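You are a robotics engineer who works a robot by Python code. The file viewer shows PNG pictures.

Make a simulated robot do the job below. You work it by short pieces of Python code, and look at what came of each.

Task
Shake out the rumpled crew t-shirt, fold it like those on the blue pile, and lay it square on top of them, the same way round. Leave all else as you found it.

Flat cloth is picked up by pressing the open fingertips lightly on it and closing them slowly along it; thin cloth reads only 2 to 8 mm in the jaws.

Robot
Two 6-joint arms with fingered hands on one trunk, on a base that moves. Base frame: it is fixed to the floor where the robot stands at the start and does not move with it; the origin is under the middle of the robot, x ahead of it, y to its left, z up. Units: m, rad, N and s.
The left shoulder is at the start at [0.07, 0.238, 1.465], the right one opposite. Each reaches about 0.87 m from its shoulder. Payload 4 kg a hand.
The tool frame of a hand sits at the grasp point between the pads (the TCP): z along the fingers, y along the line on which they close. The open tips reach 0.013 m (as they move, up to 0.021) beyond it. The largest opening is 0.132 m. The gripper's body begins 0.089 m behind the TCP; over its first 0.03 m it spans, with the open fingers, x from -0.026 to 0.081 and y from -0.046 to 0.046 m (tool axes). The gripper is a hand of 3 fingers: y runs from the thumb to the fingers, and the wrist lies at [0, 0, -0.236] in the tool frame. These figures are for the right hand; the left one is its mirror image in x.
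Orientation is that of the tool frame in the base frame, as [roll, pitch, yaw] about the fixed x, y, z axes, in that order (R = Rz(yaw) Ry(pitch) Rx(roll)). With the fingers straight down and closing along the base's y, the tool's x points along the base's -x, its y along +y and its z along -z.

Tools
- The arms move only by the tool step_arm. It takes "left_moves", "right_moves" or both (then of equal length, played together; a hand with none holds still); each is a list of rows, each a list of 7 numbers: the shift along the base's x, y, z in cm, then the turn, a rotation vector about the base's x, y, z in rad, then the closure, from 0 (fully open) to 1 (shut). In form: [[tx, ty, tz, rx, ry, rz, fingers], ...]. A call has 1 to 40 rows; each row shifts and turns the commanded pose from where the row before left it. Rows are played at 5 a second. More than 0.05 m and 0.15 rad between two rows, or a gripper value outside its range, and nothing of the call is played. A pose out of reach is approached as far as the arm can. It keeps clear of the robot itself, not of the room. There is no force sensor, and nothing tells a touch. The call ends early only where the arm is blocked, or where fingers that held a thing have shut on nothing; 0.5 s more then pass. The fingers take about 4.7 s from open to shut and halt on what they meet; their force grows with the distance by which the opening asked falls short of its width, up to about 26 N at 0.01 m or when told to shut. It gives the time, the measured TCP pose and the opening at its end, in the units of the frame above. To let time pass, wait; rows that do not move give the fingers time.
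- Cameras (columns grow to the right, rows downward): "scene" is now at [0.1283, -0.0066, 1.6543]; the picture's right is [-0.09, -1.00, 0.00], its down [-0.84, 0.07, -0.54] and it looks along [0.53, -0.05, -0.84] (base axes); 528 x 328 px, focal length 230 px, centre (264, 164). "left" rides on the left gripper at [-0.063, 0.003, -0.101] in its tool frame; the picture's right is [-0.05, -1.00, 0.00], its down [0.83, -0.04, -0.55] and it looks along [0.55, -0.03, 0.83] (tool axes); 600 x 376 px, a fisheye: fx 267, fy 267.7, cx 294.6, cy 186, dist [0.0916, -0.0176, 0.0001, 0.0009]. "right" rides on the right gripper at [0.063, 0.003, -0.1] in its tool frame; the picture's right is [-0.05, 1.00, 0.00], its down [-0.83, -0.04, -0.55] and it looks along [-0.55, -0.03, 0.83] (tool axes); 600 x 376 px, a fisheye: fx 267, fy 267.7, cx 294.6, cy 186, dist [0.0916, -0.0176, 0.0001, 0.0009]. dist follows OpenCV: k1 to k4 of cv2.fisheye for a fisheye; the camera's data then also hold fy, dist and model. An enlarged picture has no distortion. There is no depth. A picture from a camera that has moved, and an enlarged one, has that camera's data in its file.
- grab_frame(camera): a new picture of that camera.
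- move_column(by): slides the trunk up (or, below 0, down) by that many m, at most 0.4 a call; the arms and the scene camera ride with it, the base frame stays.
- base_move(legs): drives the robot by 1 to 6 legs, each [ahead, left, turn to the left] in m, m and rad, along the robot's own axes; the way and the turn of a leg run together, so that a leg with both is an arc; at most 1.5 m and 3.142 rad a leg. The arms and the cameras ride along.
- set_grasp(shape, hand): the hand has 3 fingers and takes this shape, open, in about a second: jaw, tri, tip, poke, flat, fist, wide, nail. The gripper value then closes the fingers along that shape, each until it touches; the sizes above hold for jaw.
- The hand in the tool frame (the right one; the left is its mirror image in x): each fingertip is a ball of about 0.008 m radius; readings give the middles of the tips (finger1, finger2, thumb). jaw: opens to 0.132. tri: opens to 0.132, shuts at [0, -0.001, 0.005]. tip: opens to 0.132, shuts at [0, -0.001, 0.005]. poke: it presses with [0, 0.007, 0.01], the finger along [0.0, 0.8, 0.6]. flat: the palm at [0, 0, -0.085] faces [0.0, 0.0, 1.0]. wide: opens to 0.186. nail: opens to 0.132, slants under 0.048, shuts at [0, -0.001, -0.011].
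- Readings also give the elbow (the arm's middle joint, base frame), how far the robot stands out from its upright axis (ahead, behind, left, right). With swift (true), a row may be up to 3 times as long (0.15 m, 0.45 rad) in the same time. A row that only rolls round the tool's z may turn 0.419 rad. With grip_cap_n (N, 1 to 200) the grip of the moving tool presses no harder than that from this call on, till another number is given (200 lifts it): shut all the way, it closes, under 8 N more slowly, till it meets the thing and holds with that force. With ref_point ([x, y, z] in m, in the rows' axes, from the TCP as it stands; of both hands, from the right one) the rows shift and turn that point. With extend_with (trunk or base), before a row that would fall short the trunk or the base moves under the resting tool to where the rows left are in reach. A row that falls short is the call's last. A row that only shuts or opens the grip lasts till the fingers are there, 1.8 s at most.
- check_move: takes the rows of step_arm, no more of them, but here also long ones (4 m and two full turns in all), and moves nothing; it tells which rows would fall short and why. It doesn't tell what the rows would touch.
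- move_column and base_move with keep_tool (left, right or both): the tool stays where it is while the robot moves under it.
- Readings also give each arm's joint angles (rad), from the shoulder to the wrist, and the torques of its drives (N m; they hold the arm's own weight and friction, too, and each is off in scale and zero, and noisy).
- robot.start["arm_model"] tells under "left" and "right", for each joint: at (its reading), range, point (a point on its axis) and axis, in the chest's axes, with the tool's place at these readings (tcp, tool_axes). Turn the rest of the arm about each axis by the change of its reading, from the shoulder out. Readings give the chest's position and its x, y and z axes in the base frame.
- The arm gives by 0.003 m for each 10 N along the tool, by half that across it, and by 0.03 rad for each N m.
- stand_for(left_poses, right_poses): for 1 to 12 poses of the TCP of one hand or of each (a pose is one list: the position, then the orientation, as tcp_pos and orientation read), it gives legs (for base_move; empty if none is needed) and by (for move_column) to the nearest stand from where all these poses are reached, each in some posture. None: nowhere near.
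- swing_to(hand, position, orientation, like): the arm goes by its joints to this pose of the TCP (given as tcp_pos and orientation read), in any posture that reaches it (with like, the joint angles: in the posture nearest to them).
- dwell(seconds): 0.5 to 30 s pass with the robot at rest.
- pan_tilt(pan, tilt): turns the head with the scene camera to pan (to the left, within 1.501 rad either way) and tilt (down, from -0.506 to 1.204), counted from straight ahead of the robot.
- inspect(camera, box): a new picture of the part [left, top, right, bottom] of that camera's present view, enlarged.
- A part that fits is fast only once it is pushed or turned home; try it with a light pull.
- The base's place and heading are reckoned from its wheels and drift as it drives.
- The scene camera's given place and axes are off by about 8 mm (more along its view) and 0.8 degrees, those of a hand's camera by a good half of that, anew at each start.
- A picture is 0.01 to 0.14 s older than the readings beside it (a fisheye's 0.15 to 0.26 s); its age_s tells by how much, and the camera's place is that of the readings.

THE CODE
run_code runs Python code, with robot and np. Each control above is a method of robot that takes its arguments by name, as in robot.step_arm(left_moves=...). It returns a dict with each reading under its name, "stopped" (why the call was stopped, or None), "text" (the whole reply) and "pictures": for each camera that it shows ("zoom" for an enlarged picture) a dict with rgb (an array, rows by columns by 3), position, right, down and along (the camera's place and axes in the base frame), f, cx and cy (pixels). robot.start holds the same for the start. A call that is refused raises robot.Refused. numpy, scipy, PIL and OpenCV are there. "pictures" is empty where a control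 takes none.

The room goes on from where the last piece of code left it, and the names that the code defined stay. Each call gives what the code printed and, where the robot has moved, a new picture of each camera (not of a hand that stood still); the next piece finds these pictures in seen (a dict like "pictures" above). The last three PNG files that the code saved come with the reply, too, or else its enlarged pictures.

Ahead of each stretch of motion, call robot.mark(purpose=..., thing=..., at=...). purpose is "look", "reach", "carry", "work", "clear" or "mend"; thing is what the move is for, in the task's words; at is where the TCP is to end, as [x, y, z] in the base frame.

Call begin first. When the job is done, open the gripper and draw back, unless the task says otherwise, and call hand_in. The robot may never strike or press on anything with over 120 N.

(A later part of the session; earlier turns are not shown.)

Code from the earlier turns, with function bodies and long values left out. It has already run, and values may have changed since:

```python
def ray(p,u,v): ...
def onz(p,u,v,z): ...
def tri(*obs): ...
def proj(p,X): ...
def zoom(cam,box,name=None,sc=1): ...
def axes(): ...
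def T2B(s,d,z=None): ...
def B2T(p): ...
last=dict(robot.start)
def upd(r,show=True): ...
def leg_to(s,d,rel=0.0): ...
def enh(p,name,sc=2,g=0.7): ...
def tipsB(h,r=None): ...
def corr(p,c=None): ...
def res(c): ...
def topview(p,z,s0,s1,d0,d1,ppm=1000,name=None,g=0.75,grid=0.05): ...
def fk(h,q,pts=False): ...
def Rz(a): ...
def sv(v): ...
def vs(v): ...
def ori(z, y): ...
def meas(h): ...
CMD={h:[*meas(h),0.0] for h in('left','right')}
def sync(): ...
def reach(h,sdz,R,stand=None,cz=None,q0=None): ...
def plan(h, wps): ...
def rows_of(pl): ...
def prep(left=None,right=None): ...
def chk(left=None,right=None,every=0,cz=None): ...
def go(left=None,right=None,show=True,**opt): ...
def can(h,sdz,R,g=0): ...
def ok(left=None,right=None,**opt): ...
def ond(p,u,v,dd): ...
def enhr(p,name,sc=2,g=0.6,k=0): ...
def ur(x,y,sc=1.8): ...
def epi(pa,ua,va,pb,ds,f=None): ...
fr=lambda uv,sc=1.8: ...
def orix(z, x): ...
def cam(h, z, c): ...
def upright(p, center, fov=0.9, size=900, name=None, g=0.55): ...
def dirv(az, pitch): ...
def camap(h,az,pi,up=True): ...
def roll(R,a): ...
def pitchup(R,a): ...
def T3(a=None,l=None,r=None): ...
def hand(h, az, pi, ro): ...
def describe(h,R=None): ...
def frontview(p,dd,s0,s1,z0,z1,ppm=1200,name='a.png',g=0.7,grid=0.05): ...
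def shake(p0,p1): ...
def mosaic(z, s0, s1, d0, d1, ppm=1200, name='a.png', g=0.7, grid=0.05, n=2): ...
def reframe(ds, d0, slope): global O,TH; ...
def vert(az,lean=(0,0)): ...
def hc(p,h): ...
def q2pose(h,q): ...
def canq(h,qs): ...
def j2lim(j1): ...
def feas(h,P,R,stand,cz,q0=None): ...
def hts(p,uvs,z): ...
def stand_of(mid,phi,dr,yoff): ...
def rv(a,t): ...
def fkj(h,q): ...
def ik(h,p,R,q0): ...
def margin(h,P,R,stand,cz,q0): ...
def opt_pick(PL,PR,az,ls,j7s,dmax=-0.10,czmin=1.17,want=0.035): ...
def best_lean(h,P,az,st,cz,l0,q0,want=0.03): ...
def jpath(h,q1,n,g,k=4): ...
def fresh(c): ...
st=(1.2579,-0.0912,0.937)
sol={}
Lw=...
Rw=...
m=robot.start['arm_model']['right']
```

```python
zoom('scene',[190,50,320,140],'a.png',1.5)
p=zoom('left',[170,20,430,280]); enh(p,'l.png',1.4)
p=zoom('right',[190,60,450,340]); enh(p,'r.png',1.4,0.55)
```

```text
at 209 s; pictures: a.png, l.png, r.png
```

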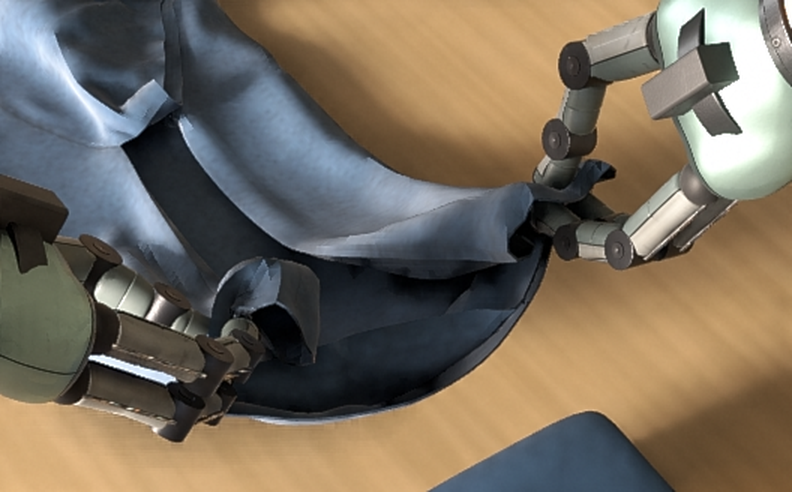

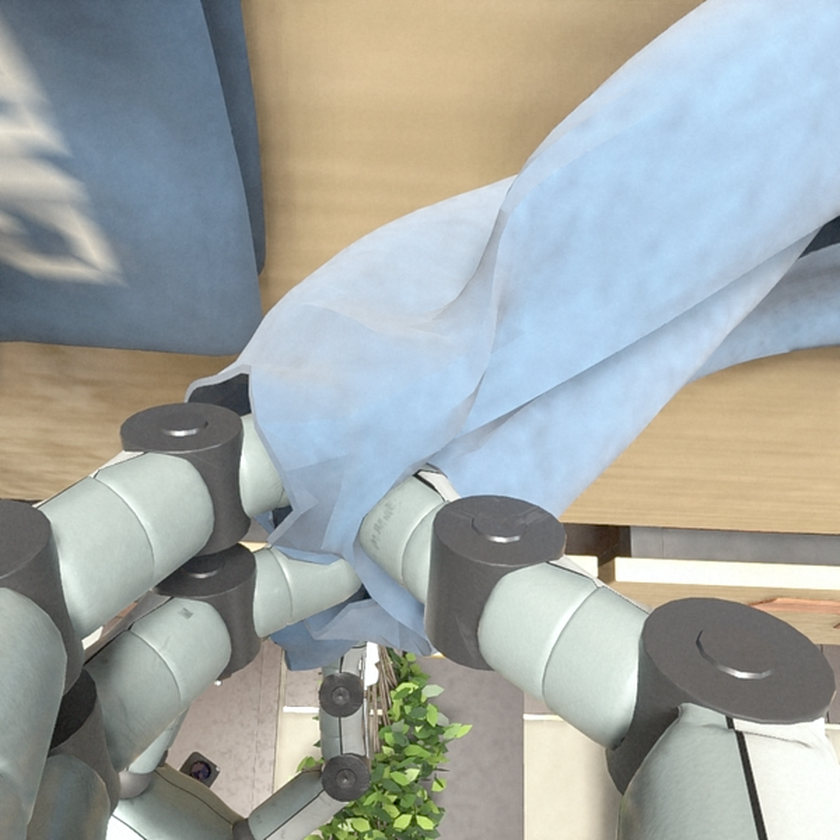

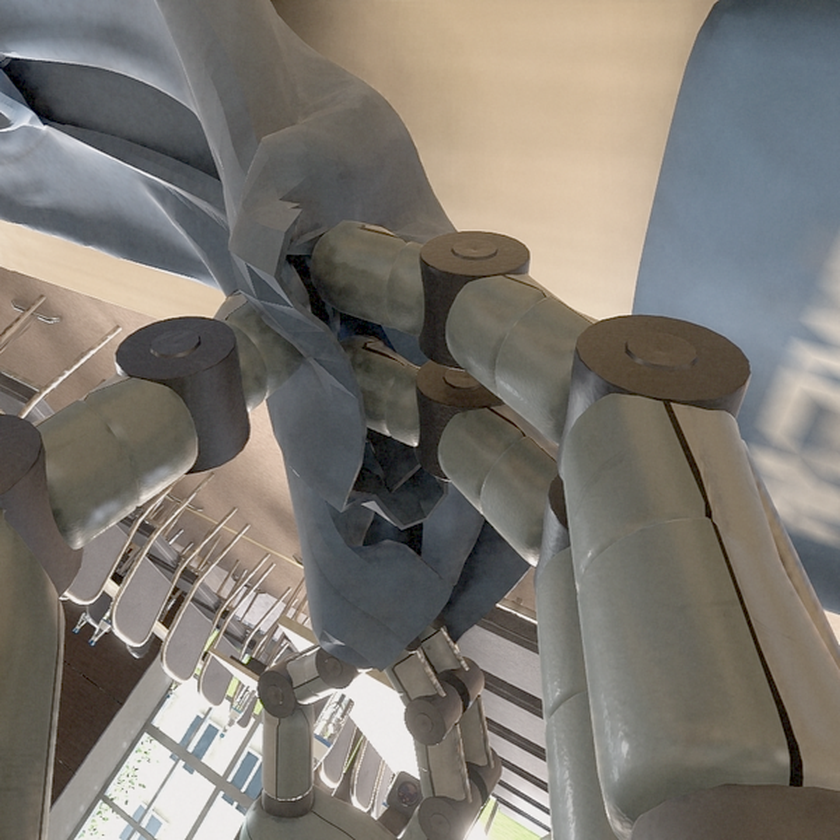

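```python
robot.mark(purpose='work',thing='crew t-shirt: fold the hem over to the collar',at=list(T2B(0.407,0.117,0.96)))
r=robot.base_move(legs=[leg_to(1.2579-0.38,-0.0912,0.937)]); upd(r); 
for h in CMD: g_=CMD[h][2]
sync()
mosaic(0.785,-0.05,0.95,-0.05,0.5,1200,'a.png',n=3)
enh(fresh('left'),'l.png'); enh(fresh('right'),'r.png')
```

```text
t 211.3 stopped None
left sdz [0.4099 0.1244 0.9571] gap 0.0044 q [0.267, 0.014, 0.0, 2.208, 0.637, -1.88, -2.114]
right sdz [0.4286 0.308  0.9585] gap 0.0052 q [0.585, -0.202, 0.0, 1.726, 0.391, -1.892, 2.892]
robot sd [ 0.8774 -0.085 ] rel head 0.933 chest z 1.2006
at 211 s; pictures: scene, right, left, a.png, l.png, r.png
```

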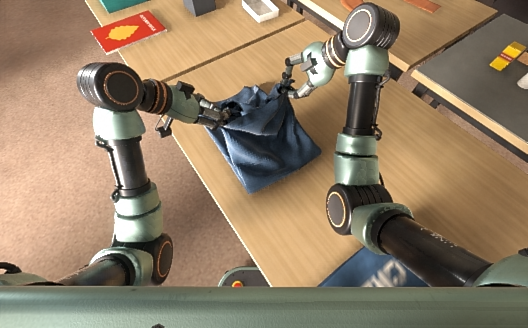

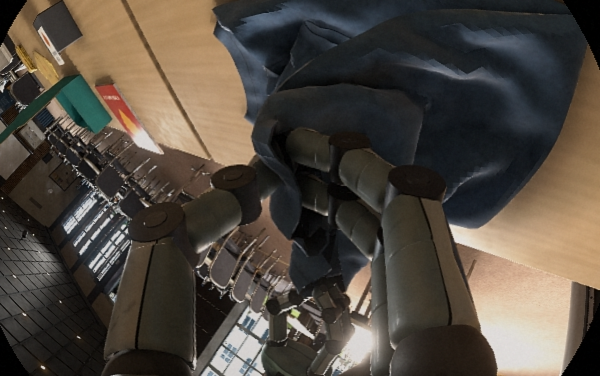

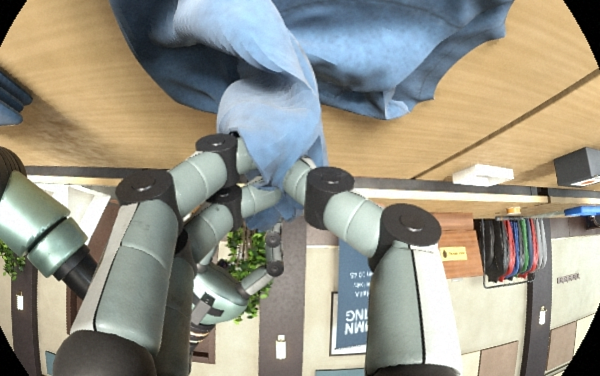

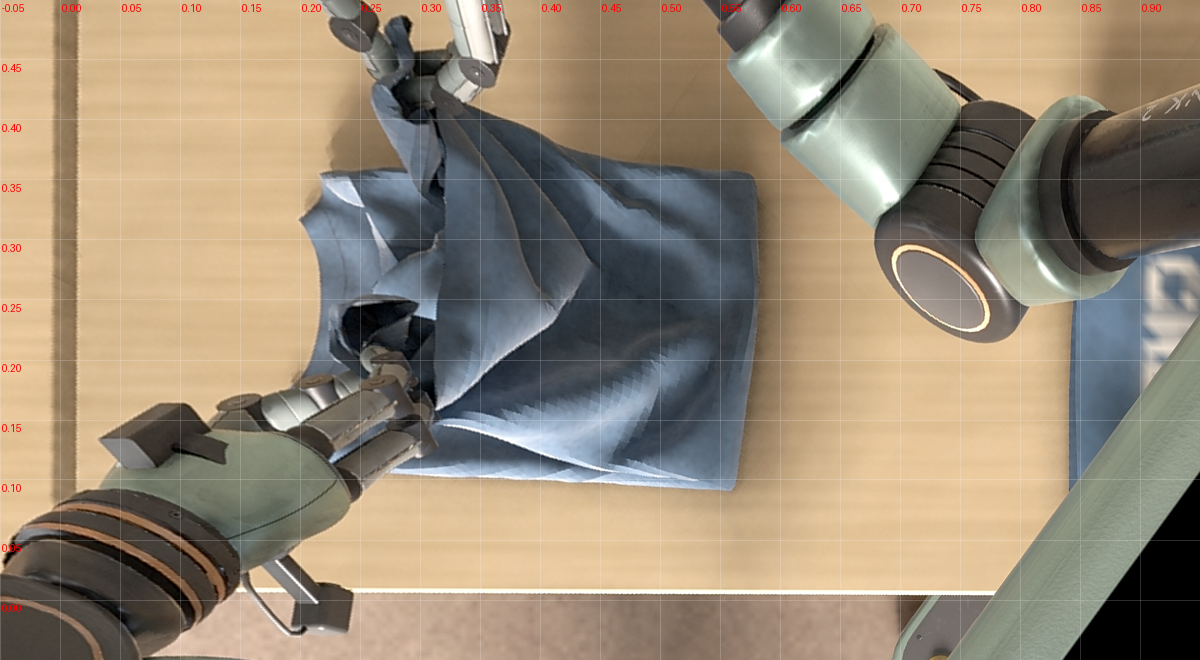

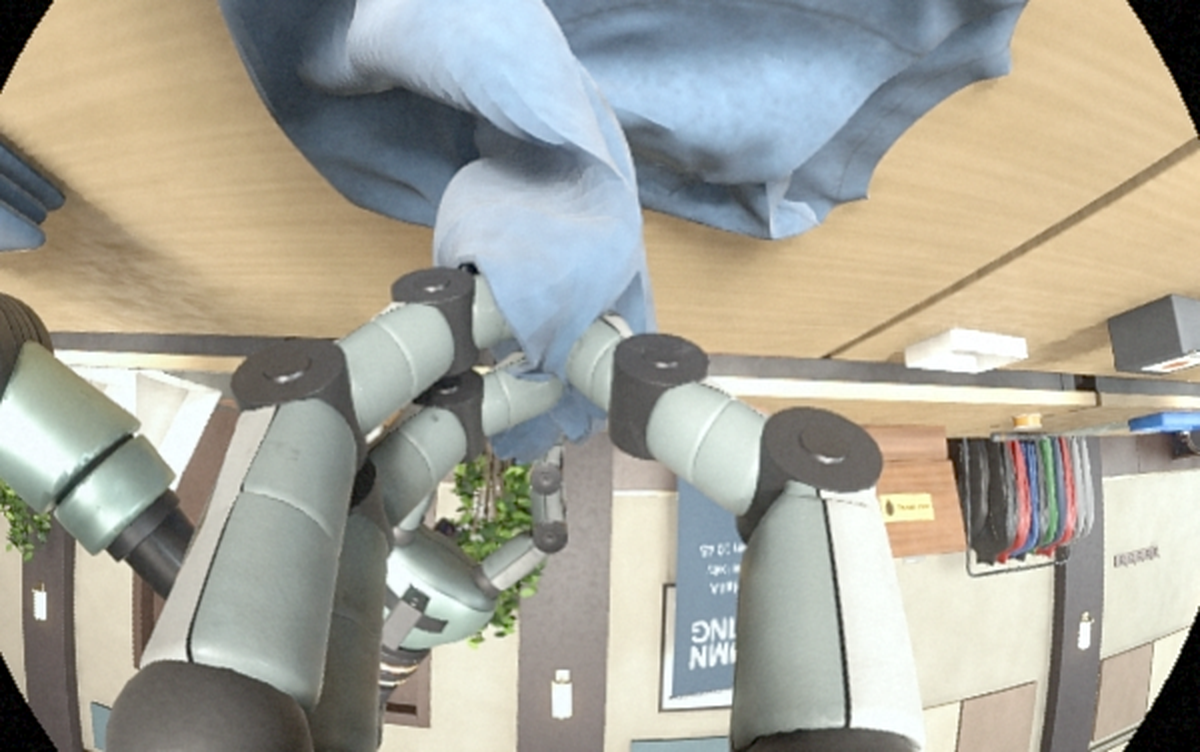

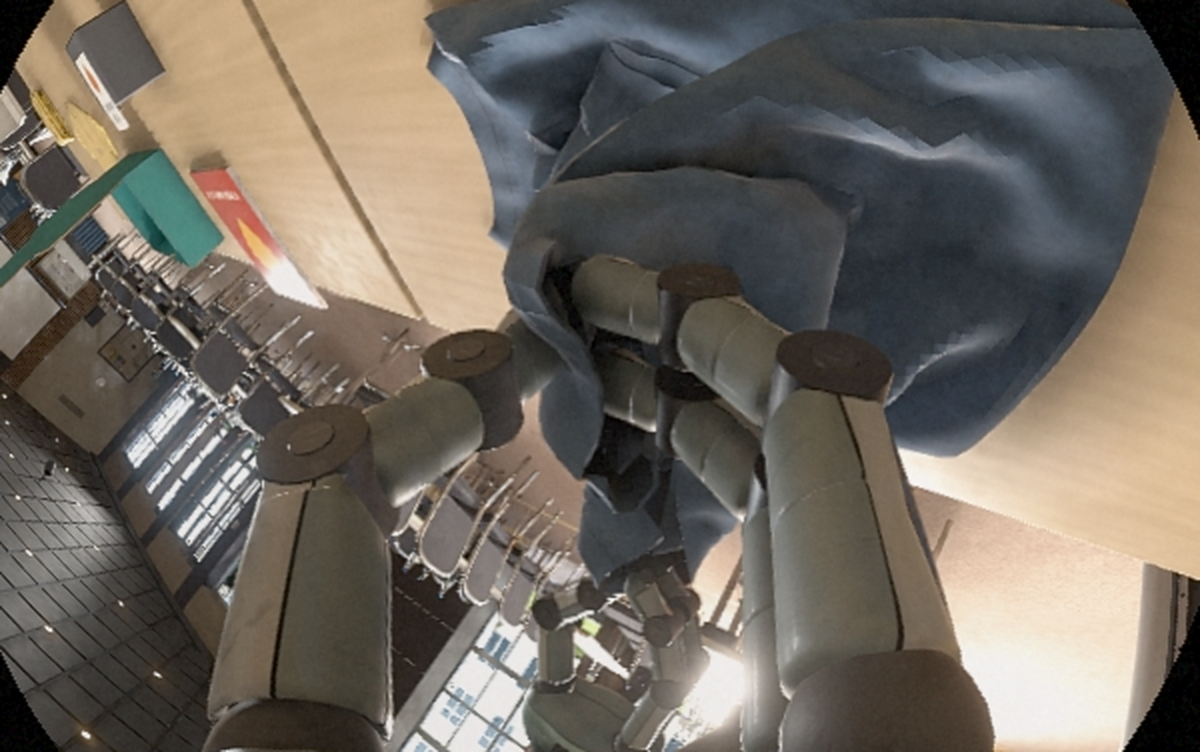

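```python
reframe(0.013,0.009,-0.006)
upd(last)
mosaic(0.785,-0.03,0.67,-0.03,0.47,1700,'a.png',n=3)
p=zoom('scene',[190,70,330,200]); enh(p,'b.png',1.6,0.7)
```

```text
t 211.3 stopped None
left sdz [0.3962 0.1177 0.9571] gap 0.0044 q [0.267, 0.014, 0.0, 2.208, 0.637, -1.88, -2.114]
right sdz [0.4138 0.3015 0.9585] gap 0.0052 q [0.585, -0.202, 0.0, 1.726, 0.391, -1.892, 2.892]
robot sd [ 0.865  -0.0889] rel head 0.939 chest z 1.2006
at 211 s; pictures: a.png, b.png
```

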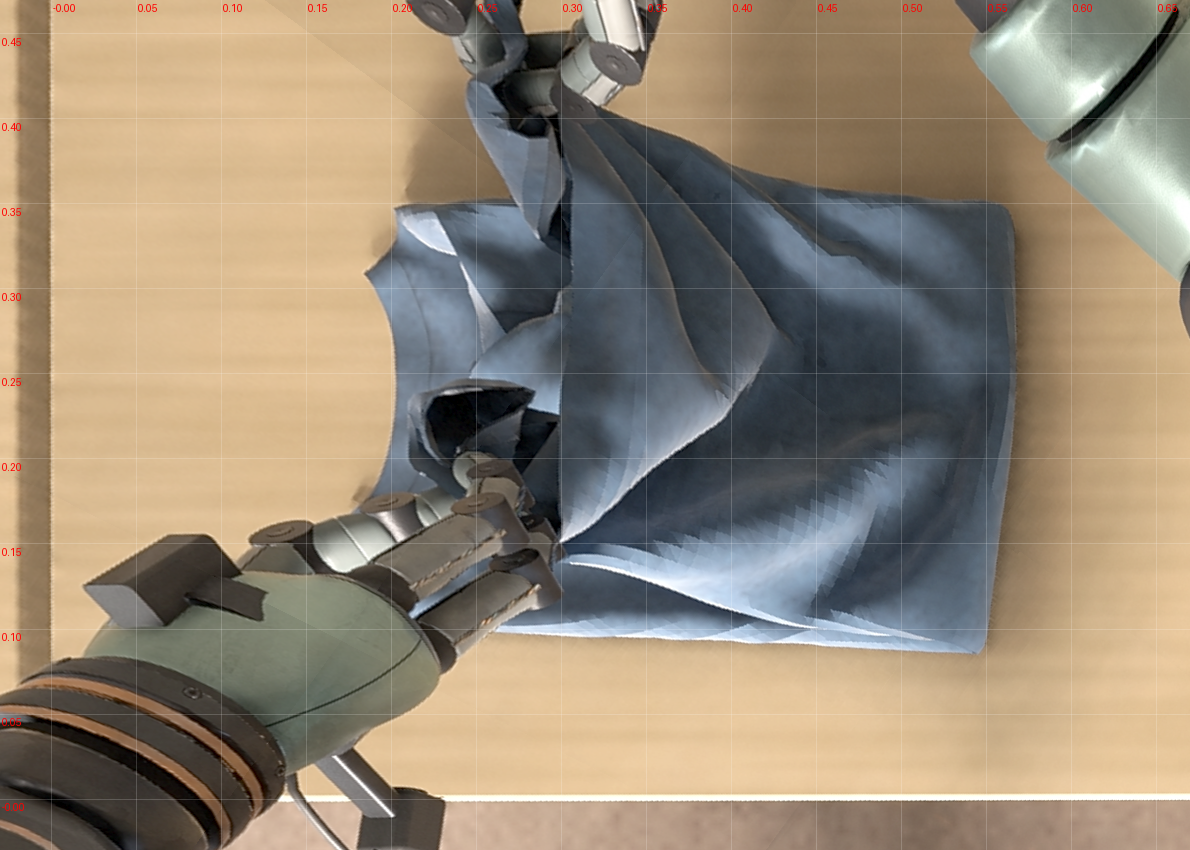

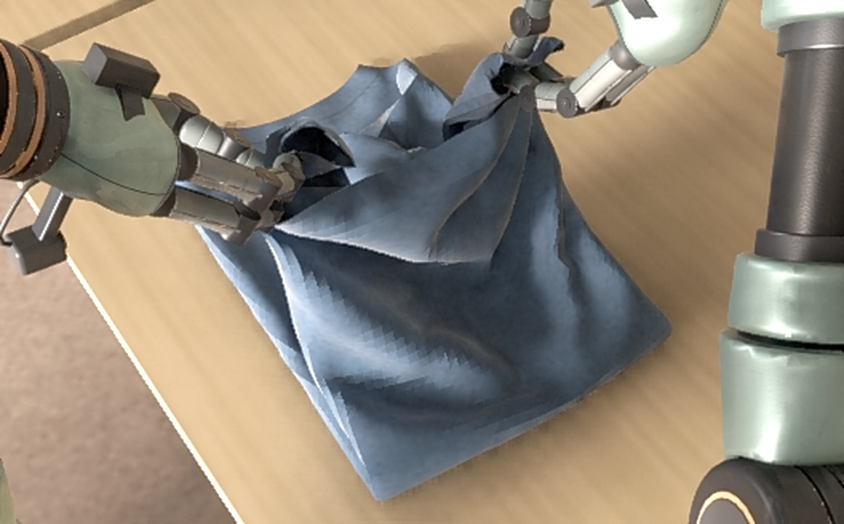

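```python
st=(0.865,-0.0889,0.939)
def leans(PL,PR,lL=(0,0),lR=(0,0),want=0.03,cz=1.2006,az=0,qL=None,qR=None):
    a=best_lean('left',PL,az,st,cz,lL,last['left_joint angles'] if qL is None else qL,want=want)
    b=best_lean('right',PR,az,st,cz,lR,last['right_joint angles'] if qR is None else qR,want=want)
    print(PL,a,'\n',PR,b); return vert(az,a[0]),vert(az,b[0])
for PL,PR in(((0.36,0.097,0.925),(0.356,0.35,0.925)),((0.32,0.09,0.87),(0.315,0.355,0.87)),((0.30,0.09,0.82),(0.295,0.355,0.82)),((0.26,0.09,0.82),(0.255,0.355,0.82))):
    leans(PL,PR)
```

```text
(0.36, 0.097, 0.925) (array([-0.08,  0.72]), np.float64(0.029), array([ 0.29,  0.07,  0.  ,  2.1 ,  0.55, -1.89, -2.18])) 
 (0.356, 0.35, 0.925) (array([-0.01,  0.  ]), np.float64(0.03), array([ 1.22, -0.31,  0.  ,  0.55, -0.11, -1.77,  2.78]))
(0.32, 0.09, 0.87) (array([-0.24,  0.34]), np.float64(0.029), array([ 0.33, -0.14,  0.  ,  1.94, -0.02, -1.89, -2.46])) 
 (0.315, 0.355, 0.87) (array([-0.21,  0.07]), np.float64(0.03), array([ 1.11, -0.32,  0.  ,  0.55, -0.13, -1.47,  2.77]))
(0.3, 0.09, 0.82) (array([-0.15,  0.1 ]), np.float64(0.03), array([ 0.44, -0.16,  0.  ,  1.63, -0.18, -1.89, -2.52])) 
 (0.295, 0.355, 0.82) (array([-0.36,  0.08]), np.float64(0.03), array([ 1.02, -0.31,  0.  ,  0.55, -0.1 , -1.23,  2.75]))
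(0.26, 0.09, 0.82) (array([-0.09,  0.06]), np.float64(0.03), array([ 0.59, -0.07,  0.  ,  1.41, -0.07, -1.89, -2.5 ])) 
 (0.255, 0.355, 0.82) (array([-0.64,  0.09]), np.float64(0.029), array([ 0.98, -0.3 ,  0.  ,  0.55, -0.02, -0.99,  2.69]))
at 211 s; pictures: none, as the robot has not moved
```

```python
Lw=[(8,(0.352,0.092,0.915),vert(0,(-0.12,0.68)),1.0)]
Rw=[(8,(0.350,0.352,0.915),vert(0,(-0.1,-0.02)),1.0)]
chk(Lw,Rw,every=2)
if ok(Lw,Rw):
    robot.mark(purpose='work',thing='crew t-shirt: fold the hem over to the collar',at=list(T2B(0.352,0.092,0.915)))
    r=go(Lw,Rw)
    mosaic(0.785,-0.03,0.67,-0.03,0.47,1700,'a.png',n=3)
    p=zoom('scene',[180,50,330,200]); enh(p,'b.png',1.6,0.7)
```

```text
left 8 max step 0.83 0.024
   0 [0.3962 0.1177 0.9571] [ 0.27  0.01  0.    2.2   0.63 -1.88 -2.12] 0.0
   2 [0.3851 0.1113 0.9466] [ 0.27  0.03  0.    2.17  0.6  -1.88 -2.14] 0.0
   4 [0.3741 0.1049 0.9361] [ 0.28  0.04  0.    2.15  0.56 -1.88 -2.16] 0.0
   6 [0.363  0.0984 0.9255] [ 0.28  0.05  0.    2.13  0.53 -1.88 -2.19] 0.0
   8 [0.352 0.092 0.915] [ 0.28  0.06  0.    2.1   0.48 -1.88 -2.21] 0.0
  worst 0.0 max dq 0.02
right 8 max step 1.15 0.072
   0 [0.4138 0.3015 0.9585] [ 0.59 -0.2   0.    1.71  0.39 -1.88  2.89] 0.0
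   2 [0.3979 0.3141 0.9476] [ 0.7  -0.23  0.    1.54  0.25 -1.91  2.83] 0.0
   4 [0.3819 0.3267 0.9367] [ 0.81 -0.26  0.    1.34  0.12 -1.91  2.78] 0.0
   6 [0.366  0.3394 0.9259] [ 0.94 -0.28  0.    1.08  0.01 -1.86  2.75] 0.0
   8 [0.35  0.352 0.915] [ 1.12 -0.29  0.    0.71 -0.07 -1.76  2.75] 0.0
  worst 0.0 max dq 0.21
every row is in reach
left fingertips at the last pose, as now bent (base frame): [[0.699, -0.255, 0.905], [0.717, -0.248, 0.918], [0.701, -0.239, 0.915]]
right fingertips at the last pose, as now bent (base frame): [[0.962, -0.162, 0.911], [0.94, -0.17, 0.911], [0.945, -0.15, 0.913]]
t 214.0 stopped None
left sdz [0.3526 0.0922 0.9148] gap 0.0044 q [0.274, 0.058, 0.0, 2.115, 0.487, -1.881, -2.208]
right sdz [0.351  0.3523 0.9153] gap 0.0015 q [1.101, -0.293, 0.0, 0.754, -0.075, -1.782, 2.747]
robot sd [ 0.8649 -0.0888] rel head 0.937 chest z 1.2006
left err [ 0.0006  0.0002 -0.0002] 0.004
right err [0.001  0.0003 0.0003] 0.004
at 214 s; pictures: scene, right, left, a.png, b.png
```

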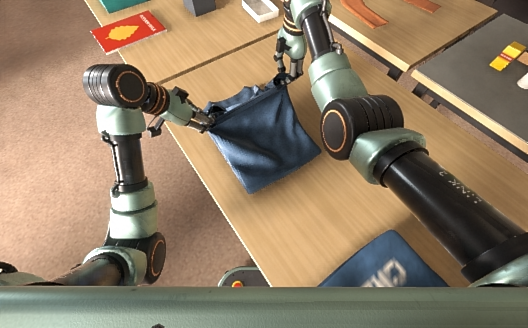

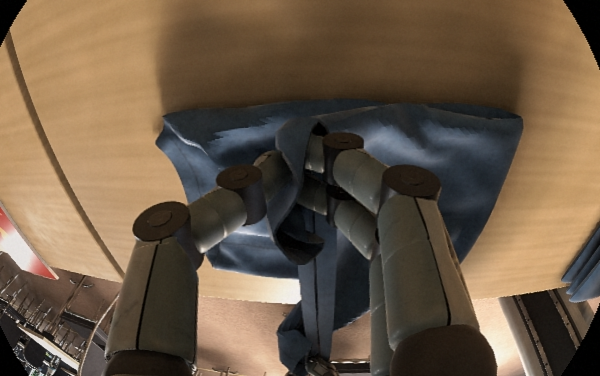

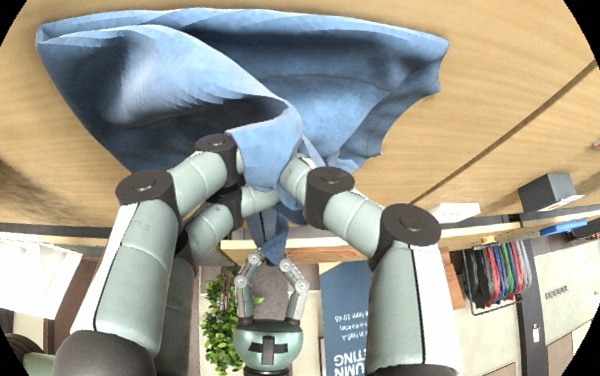

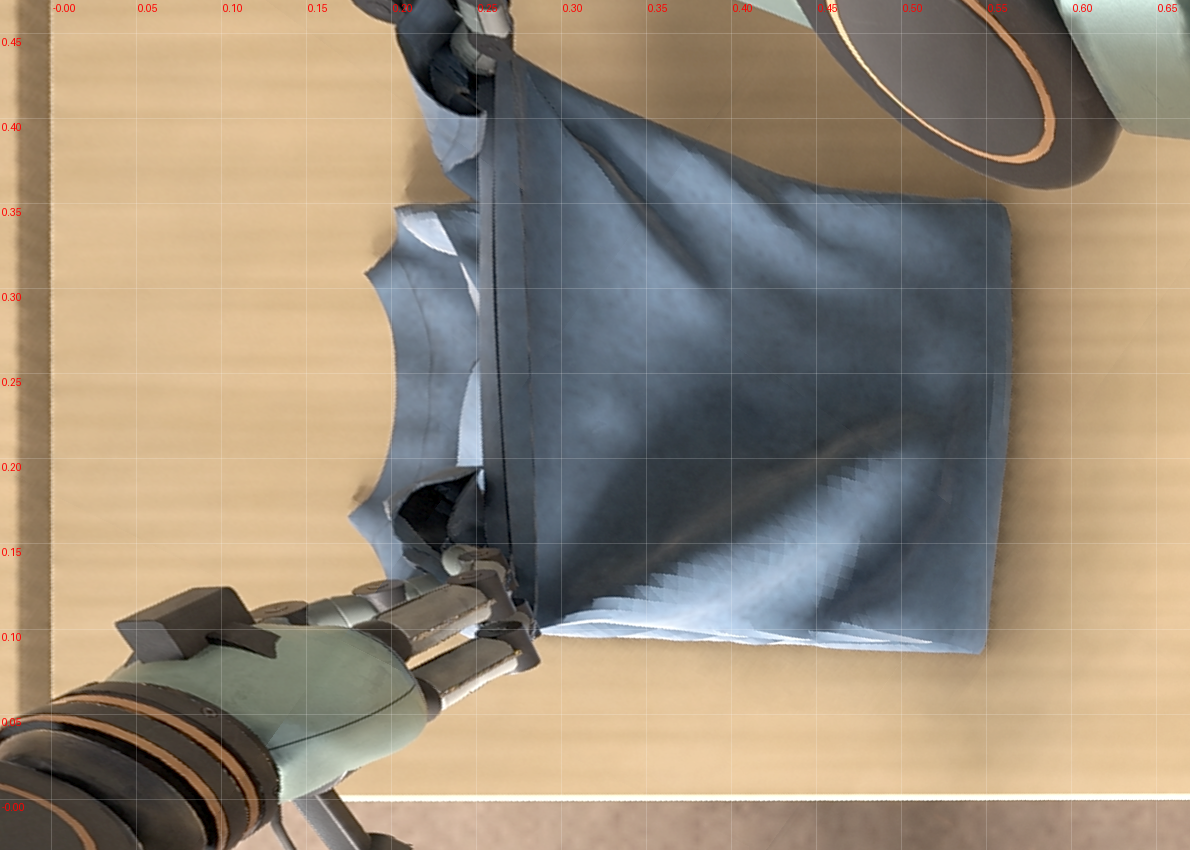

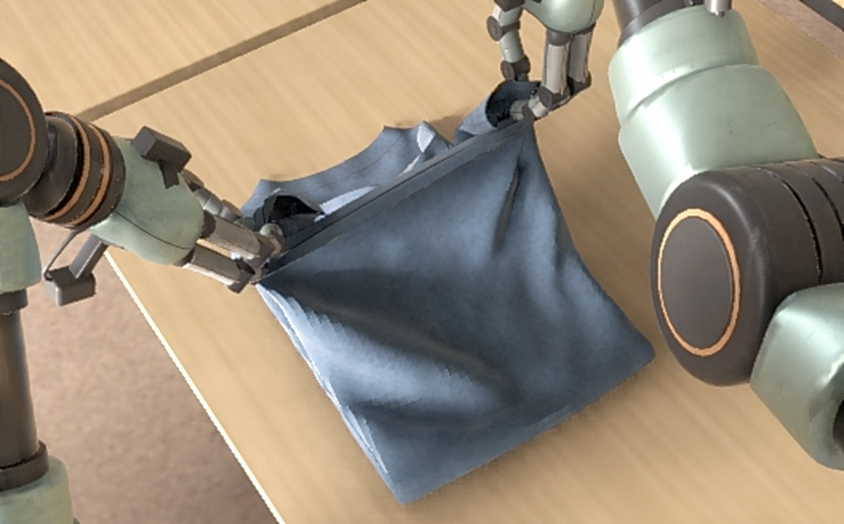

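```python
robot.mark(purpose='work',thing='crew t-shirt: fold the hem over to the collar',at=list(T2B(0.30,0.092,0.915)))
r=robot.base_move(legs=[leg_to(0.865-0.052,-0.0895,0.938)]); upd(r); sync()
mosaic(0.785,-0.03,0.67,-0.03,0.47,1700,'a.png',n=3)
p=zoom('scene',[190,60,340,210]); enh(p,'b.png',1.6,0.7)
```

```text
t 215.7 stopped None
left sdz [0.3009 0.0909 0.9153] gap 0.0044 q [0.274, 0.058, 0.0, 2.117, 0.487, -1.881, -2.206]
right sdz [0.2988 0.3513 0.9158] gap 0.0007 q [1.101, -0.293, 0.0, 0.752, -0.075, -1.782, 2.747]
robot sd [ 0.8197 -0.0921] rel head 0.94 chest z 1.2006
at 216 s; pictures: scene, right, left, a.png, b.png
```

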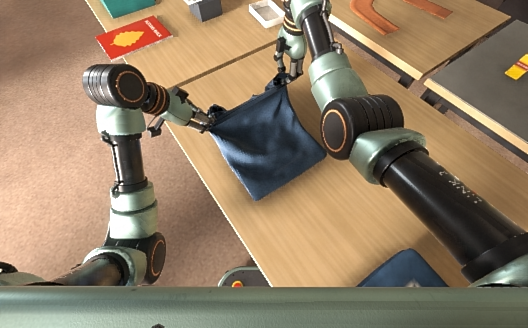

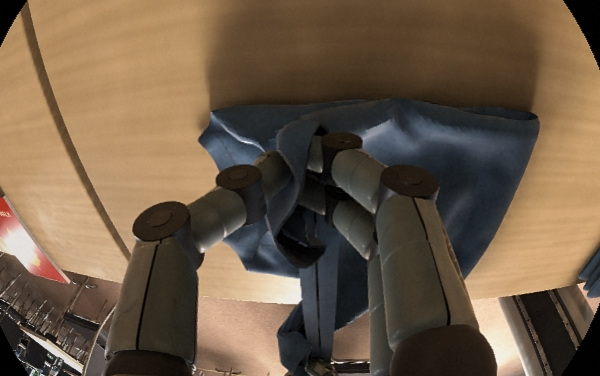

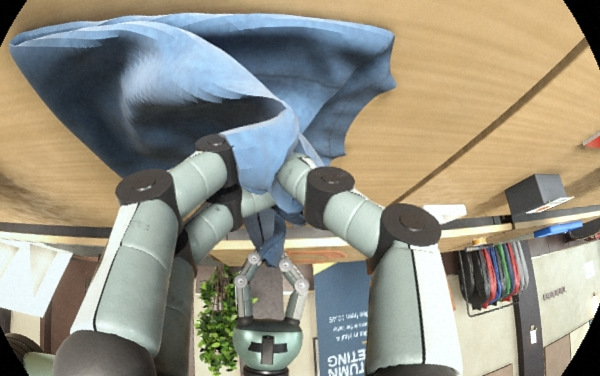

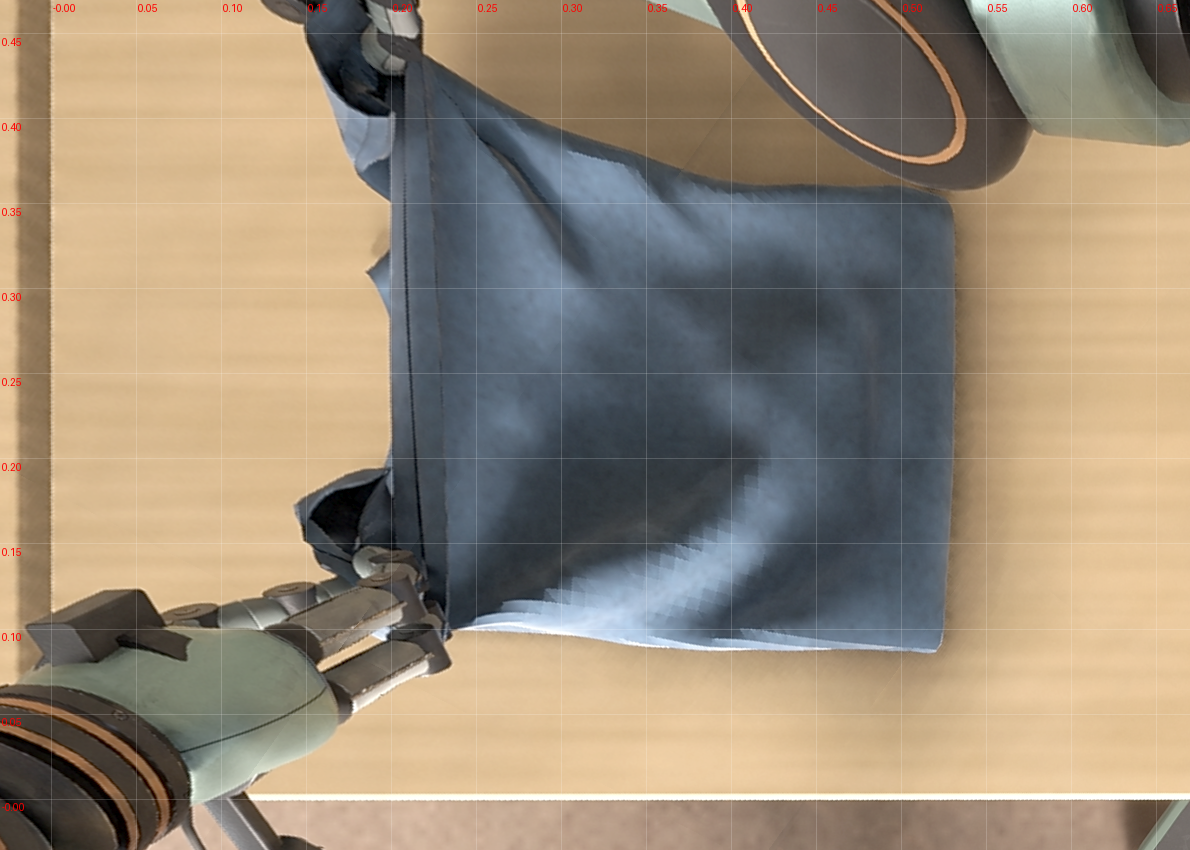

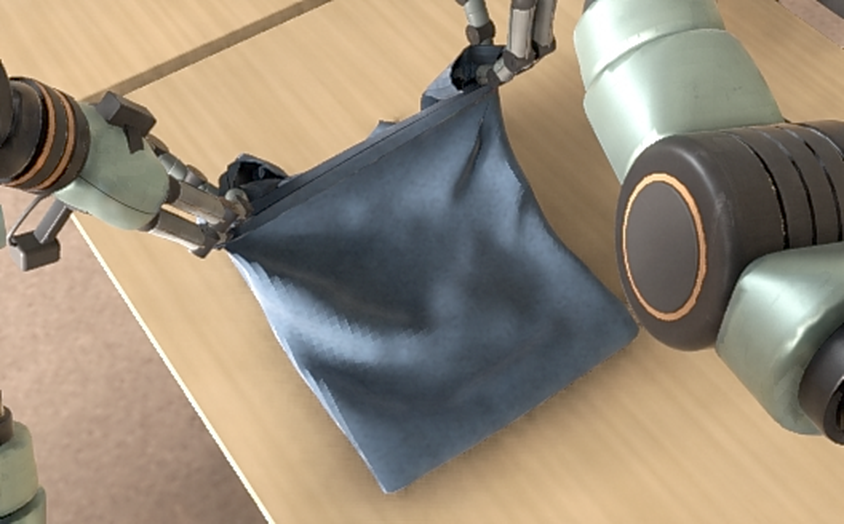

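```python
st=(0.8197,-0.0921,0.94)
RL,RR=leans((0.254,0.098,0.826),(0.254,0.347,0.826),(0.2,0),(0.2,0))
Lw=[(7,(0.254,0.098,0.826),RL,1.0)]
Rw=[(7,(0.254,0.347,0.826),RR,1.0)]
chk(Lw,Rw,every=2)
if ok(Lw,Rw):
    robot.mark(purpose='work',thing='crew t-shirt: lay the hem on the shoulders',at=list(T2B(0.254,0.098,0.826)))
    r=go(Lw,Rw)
    mosaic(0.795,-0.03,0.67,-0.03,0.47,1700,'a.png',n=3)
    enh(fresh('left'),'l.png'); enh(fresh('right'),'r.png',2,0.55)
```

```text
(0.254, 0.098, 0.826) (array([0.01, 0.29]), np.float64(0.029), array([ 0.47, -0.01,  0.  ,  1.59,  0.24, -1.89, -2.41])) 
 (0.254, 0.347, 0.826) (array([-0.33,  0.06]), np.float64(0.03), array([ 1.03, -0.31,  0.  ,  0.55, -0.09, -1.28,  2.76]))
left 7 max step 1.44 0.048
   0 [0.3009 0.0909 0.9153] [ 0.28  0.06  0.    2.1   0.48 -1.88 -2.21] 0.0
   2 [0.2875 0.0929 0.8898] [ 0.32  0.03  0.    1.98  0.41 -1.9  -2.27] 0.0
   4 [0.2741 0.0949 0.8643] [ 0.37  0.01  0.    1.85  0.34 -1.92 -2.33] 0.0
   6 [0.2607 0.097  0.8388] [ 0.42 -0.01  0.    1.7   0.26 -1.91 -2.39] 0.0
   7 [0.254 0.098 0.826] [ 0.45 -0.02  0.    1.62  0.23 -1.91 -2.41] 0.0
  worst 0.0 max dq 0.08
right 7 max step 1.44 0.033
   0 [0.2988 0.3513 0.9158] [ 1.12 -0.29  0.    0.72 -0.07 -1.76  2.75] 0.0
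   2 [0.286  0.35   0.8901] [ 1.06 -0.3   0.    0.73 -0.08 -1.66  2.74] 0.0
   4 [0.2732 0.3488 0.8645] [ 1.02 -0.31  0.    0.72 -0.1  -1.54  2.74] 0.0
   6 [0.2604 0.3476 0.8388] [ 0.98 -0.31  0.    0.7  -0.11 -1.41  2.74] 0.0
   7 [0.254 0.347 0.826] [ 0.97 -0.31  0.    0.67 -0.11 -1.34  2.74] 0.0
  worst 0.0 max dq 0.07
every row is in reach
left fingertips at the last pose, as now bent (base frame): [[0.67, -0.16, 0.819], [0.691, -0.153, 0.826], [0.675, -0.143, 0.824]]
right fingertips at the last pose, as now bent (base frame): [[0.925, -0.068, 0.822], [0.903, -0.077, 0.819], [0.91, -0.062, 0.825]]
t 217.6 stopped None
left sdz [0.2532 0.0985 0.8252] gap 0.0044 q [0.452, -0.016, 0.0, 1.632, 0.234, -1.911, -2.41]
right sdz [0.2534 0.3473 0.8264] gap 0.0007 q [0.951, -0.319, 0.0, 0.705, -0.122, -1.36, 2.742]
robot sd [ 0.8198 -0.0922] rel head 0.94 chest z 1.2006
left err [-0.0008  0.0005 -0.0008] 0.006
right err [-0.0006  0.0003  0.0004] 0.006
at 218 s; pictures: scene, right, left, a.png, l.png, r.png
```

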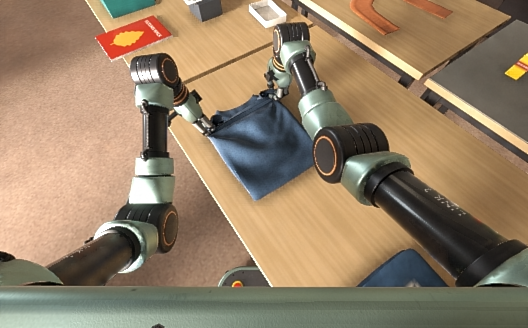

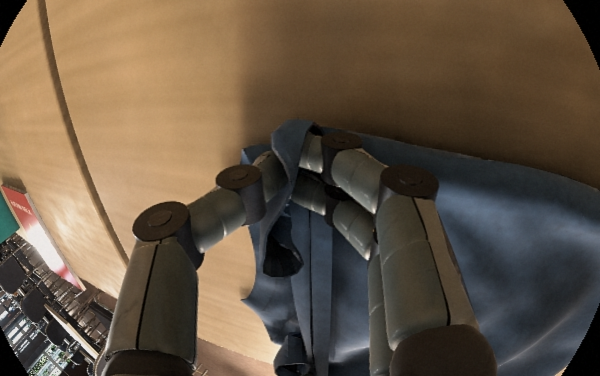

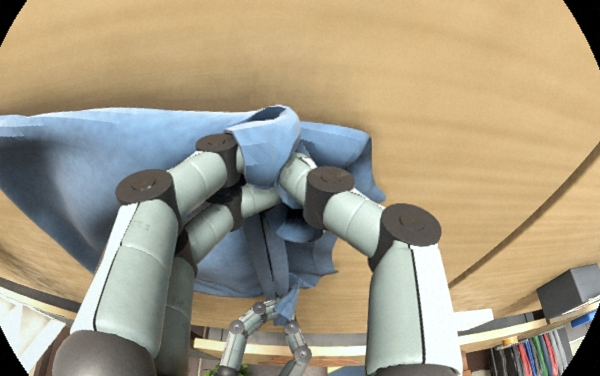

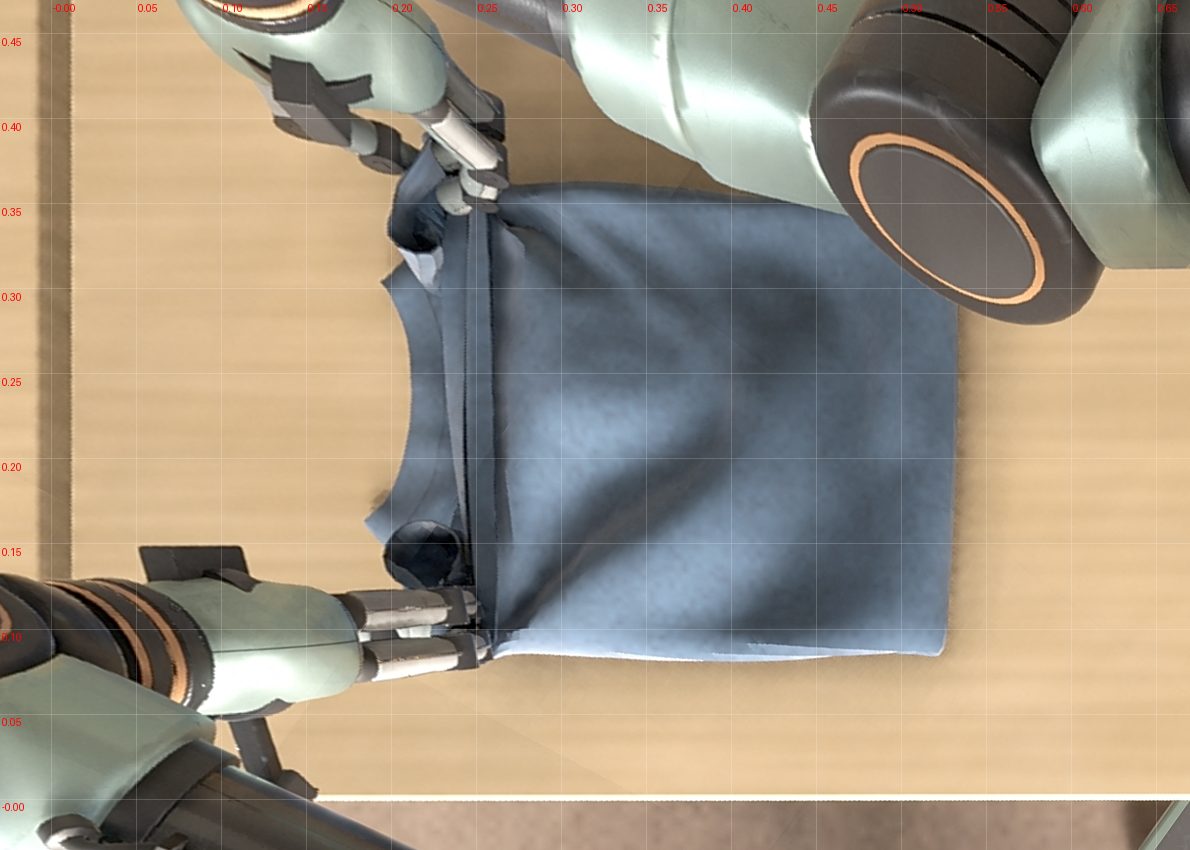

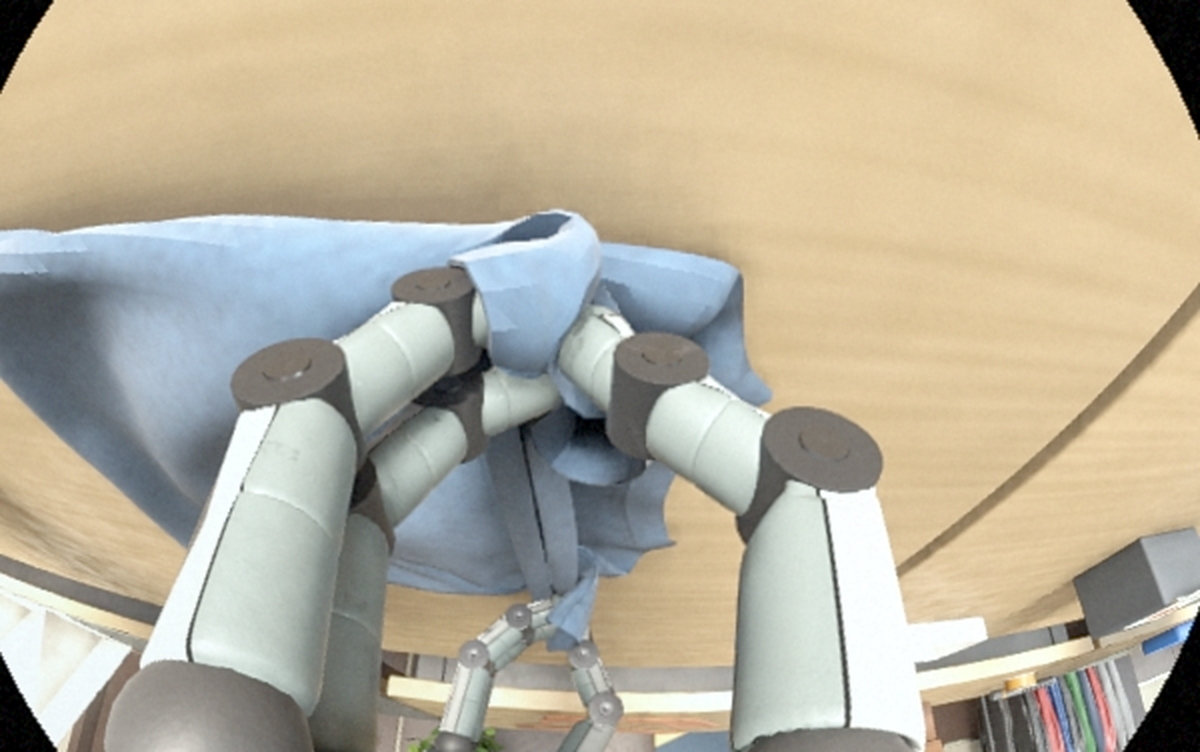

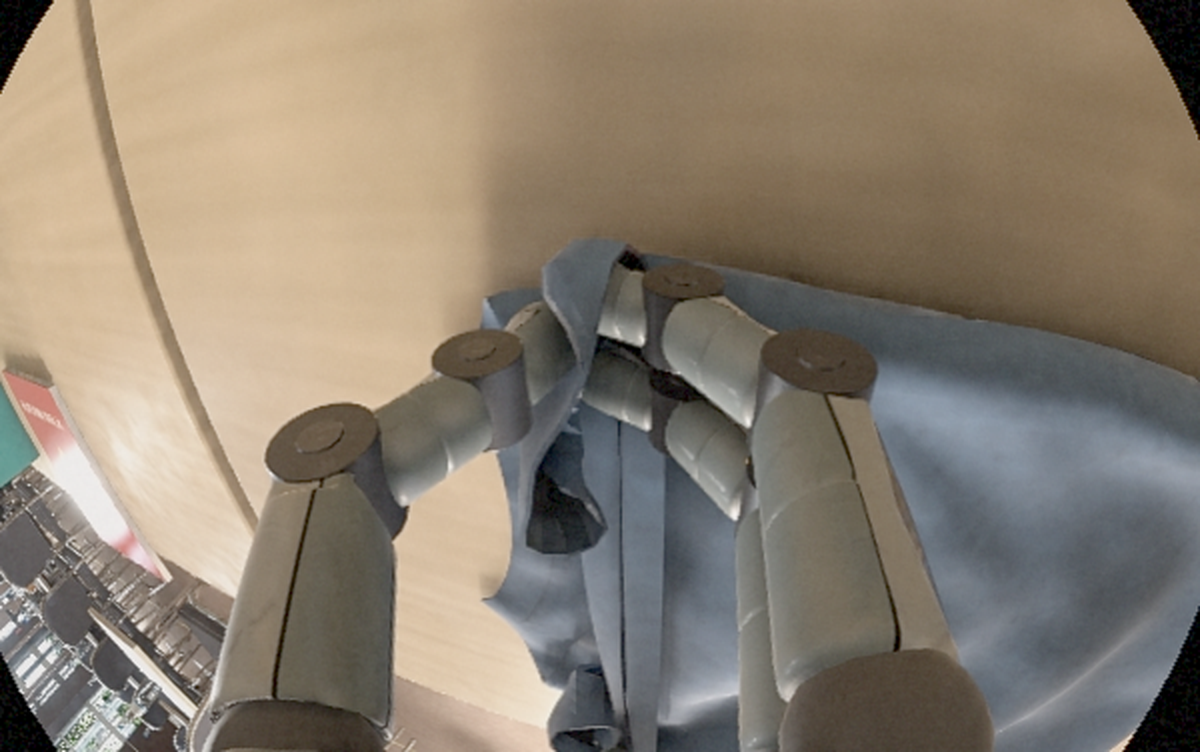

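```python
for ls in (0.0,0.08):
    for want in (0.02,):
        x=opt_pick((0.232,0.118,0.796),(0.236,0.328,0.796),180,ls,(0.7,-0.4),dmax=-0.09,czmin=1.17,want=want)
print(last['trunk travel left (down, up)'],last['stands out'])
```

```text
[ 0.712 -0.088  0.892  1.177  0.372 -0.115] phi 51.1 
  L 0.021 [ 0.23 -0.13  0.    1.9   0.15 -1.9   0.76] 
  R 0.02 [ 1.05 -0.32  0.    0.52 -0.05 -1.64 -0.4 ]
[ 0.709 -0.088  0.923  1.182  0.376 -0.041] phi 52.9 
  L 0.02 [ 0.27 -0.14  0.    1.83  0.21 -1.92  0.75] 
  R 0.019 [ 1.07 -0.32  0.    0.48 -0.14 -1.66 -0.36]
[-0.647, 0.293] [0.75, 0.26, 0.29, 0.31]
at 218 s; pictures: none, as the robot has not moved
```

```python
x=opt_pick((0.232,0.118,0.796),(0.236,0.328,0.796),180,0.04,(0.7,-0.4),dmax=-0.09,czmin=1.2,want=0.02)
x2=opt_pick((0.232,0.125,0.796),(0.236,0.328,0.796),180,0.04,(0.7,-0.4),dmax=-0.09,czmin=1.2,want=0.02)
st_now=st; st=(x[0],-0.09,x[2])
qL=[0.25,-0.13,0,1.9,0.2,-1.9,0.75]; qR=[1.05,-0.3,0,0.5,-0.1,-1.6,-0.4]
for z_ in(0.87,0.83):
    leans((0.225,0.118,z_),(0.23,0.328,z_),(0,0.3),(0,0),want=0.03,az=180,qL=qL,qR=qR)
```

```text
[ 0.694 -0.09   0.881  1.199  0.396 -0.127] phi 50.5 
  L 0.019 [ 0.17 -0.13  0.    1.9   0.19 -1.85  0.76] 
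  R 0.02 [ 1.03 -0.31  0.    0.48 -0.06 -1.63 -0.41]
[ 0.66  -0.089  0.863  1.279  0.516 -0.121] phi 49.4 
  L 0.02 [-0.03 -0.13  0.    1.84  0.26 -1.53  0.7 ] 
  R 0.02 [ 0.9  -0.3   0.    0.48 -0.1  -1.49 -0.45]
(0.225, 0.118, 0.87) (array([-0.08,  0.56]), np.float64(0.03), array([ 0.17, -0.12,  0.  ,  2.12,  0.23, -1.89,  0.82])) 
 (0.23, 0.328, 0.87) (array([ 0.06, -0.16]), np.float64(0.03), array([ 1.12, -0.32,  0.  ,  0.55, -0.01, -1.8 , -0.4 ]))
(0.225, 0.118, 0.83) (array([-0.  ,  0.44]), np.float64(0.03), array([ 0.19, -0.12,  0.  ,  1.98,  0.21, -1.89,  0.79])) 
 (0.23, 0.328, 0.83) (array([ 0.02, -0.16]), np.float64(0.03), array([ 1.05, -0.31,  0.  ,  0.55, -0.02, -1.71, -0.41]))
at 218 s; pictures: none, as the robot has not moved
```

```python
ST2=(0.697,-0.09,0.885); st=ST2
a=best_lean('left',(0.225,0.118,0.885),180,st,1.2006,(0,0.3),qL,want=0.035); b=best_lean('right',(0.23,0.328,0.885),180,st,1.2006,(0,0),qR,want=0.035); print(a,b)
HL=reach('left',(0.225,0.118,0.885),vert(180,a[0]),stand=st,cz=1.2006,q0=a[2])[0]; HR=reach('right',(0.23,0.328,0.885),vert(180,b[0]),stand=st,cz=1.2006,q0=b[2])[0]
st=st_now
RL1,RR1=leans((0.248,0.098,0.875),(0.248,0.347,0.875),(0,0.3),(-0.3,0.05))
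def jpath2(h,q0,q1,n,g0,g1,k=4):
    w=[]; ks=np.round(np.linspace(0,n,k+1)).astype(int)
    for a_,b_ in zip(ks[:-1],ks[1:]):
        t=b_/n; P,R=q2pose(h,np.array(q0)+(np.array(q1)-np.array(q0))*t); w.append((int(b_-a_),tuple(P),R,g0+(g1-g0)*t))
    return w
q0L=reach('left',(0.248,0.098,0.875),RL1)[0]; q0R=reach('right',(0.248,0.347,0.875),RR1)[0]
Lw=[(4,(0.250,0.098,0.830),None,0.8),(4,(0.248,0.098,0.875),RL1,0.65)]+jpath2('left',q0L,HL,24,0.65,0.44,6)
Rw=[(4,(0.250,0.347,0.831),None,0.8),(4,(0.248,0.347,0.875),RR1,0.65)]+jpath2('right',q0R,HR,24,0.65,0.44,6)
chk(Lw,Rw,every=4)
```

```text
(array([-0.08,  0.64]), np.float64(0.035), array([ 0.18, -0.07,  0.  ,  2.14,  0.33, -1.87,  0.87])) (array([ 0.05, -0.17]), np.float64(0.035), array([ 1.13, -0.32,  0.  ,  0.58,  0.  , -1.84, -0.4 ]))
(0.248, 0.098, 0.875) (array([-0.05,  0.44]), np.float64(0.03), array([ 0.46,  0.05,  0.  ,  1.74,  0.37, -1.89, -2.34])) 
 (0.248, 0.347, 0.875) (array([-0.31,  0.05]), np.float64(0.03), array([ 1.11, -0.32,  0.  ,  0.55, -0.08, -1.39,  2.77]))
left 32 max step 1.54 0.135
   0 [0.254 0.098 0.826] [ 0.45 -0.02  0.    1.63  0.23 -1.91 -2.41] 0.0
   4 [0.25  0.098 0.83 ] [ 0.47 -0.01  0.    1.62  0.23 -1.91 -2.41] 0.0
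   8 [0.248 0.098 0.875] [ 0.45  0.04  0.    1.77  0.37 -1.91 -2.34] 0.0
   12 [0.262  0.0987 0.8743] [ 0.4   0.03  0.    1.84  0.36 -1.9  -1.8 ] 0.0
   16 [0.2759 0.0986 0.8745] [ 0.35  0.01  0.    1.9   0.36 -1.9  -1.27] 0.0
   20 [0.2897 0.0978 0.8755] [ 0.31 -0.01  0.    1.96  0.35 -1.89 -0.73] 0.0
   24 [0.3033 0.0963 0.8773] [ 0.26 -0.03  0.    2.02  0.35 -1.88 -0.2 ] 0.0
   28 [0.3165 0.094  0.8799] [ 0.22 -0.05  0.    2.08  0.34 -1.88  0.34] 0.0
   32 [0.3294 0.091  0.8833] [ 0.17 -0.07  0.    2.14  0.33 -1.87  0.88] 0.0
  worst 0.0 max dq 0.14
right 32 max step 1.5 0.134
   0 [0.254 0.347 0.826] [ 0.96 -0.31  0.    0.68 -0.11 -1.34  2.74] 0.0
   4 [0.25  0.347 0.831] [ 0.99 -0.31  0.    0.64 -0.11 -1.34  2.75] 0.0
   8 [0.248 0.347 0.875] [ 1.05 -0.32  0.    0.68 -0.1  -1.45  2.76] 0.0
   12 [0.2597 0.339  0.8735] [ 1.06 -0.32  0.    0.66 -0.08 -1.51  2.23] 0.0
   16 [0.2719 0.3311 0.873 ] [ 1.08 -0.32  0.    0.64 -0.06 -1.58  1.71] 0.0
   20 [0.2843 0.3233 0.8738] [ 1.09 -0.32  0.    0.62 -0.04 -1.64  1.18] 0.0
   24 [0.297  0.3156 0.8757] [ 1.11 -0.32  0.    0.6  -0.03 -1.7   0.66] 0.0
   28 [0.3099 0.3082 0.8787] [ 1.12 -0.32  0.    0.58 -0.01 -1.77  0.13] 0.0
   32 [0.3229 0.3009 0.8829] [ 1.14 -0.31  0.    0.56  0.01 -1.83 -0.39] 0.0
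  worst 0.0 max dq 0.13
every row is in reach
left fingertips at the last pose, as now bent (base frame): [[0.702, -0.21, 0.887], [0.684, -0.218, 0.874], [0.698, -0.227, 0.881]]
right fingertips at the last pose, as now bent (base frame): [[0.877, -0.149, 0.881], [0.898, -0.138, 0.876], [0.893, -0.155, 0.881]]
at 218 s; pictures: scene
```

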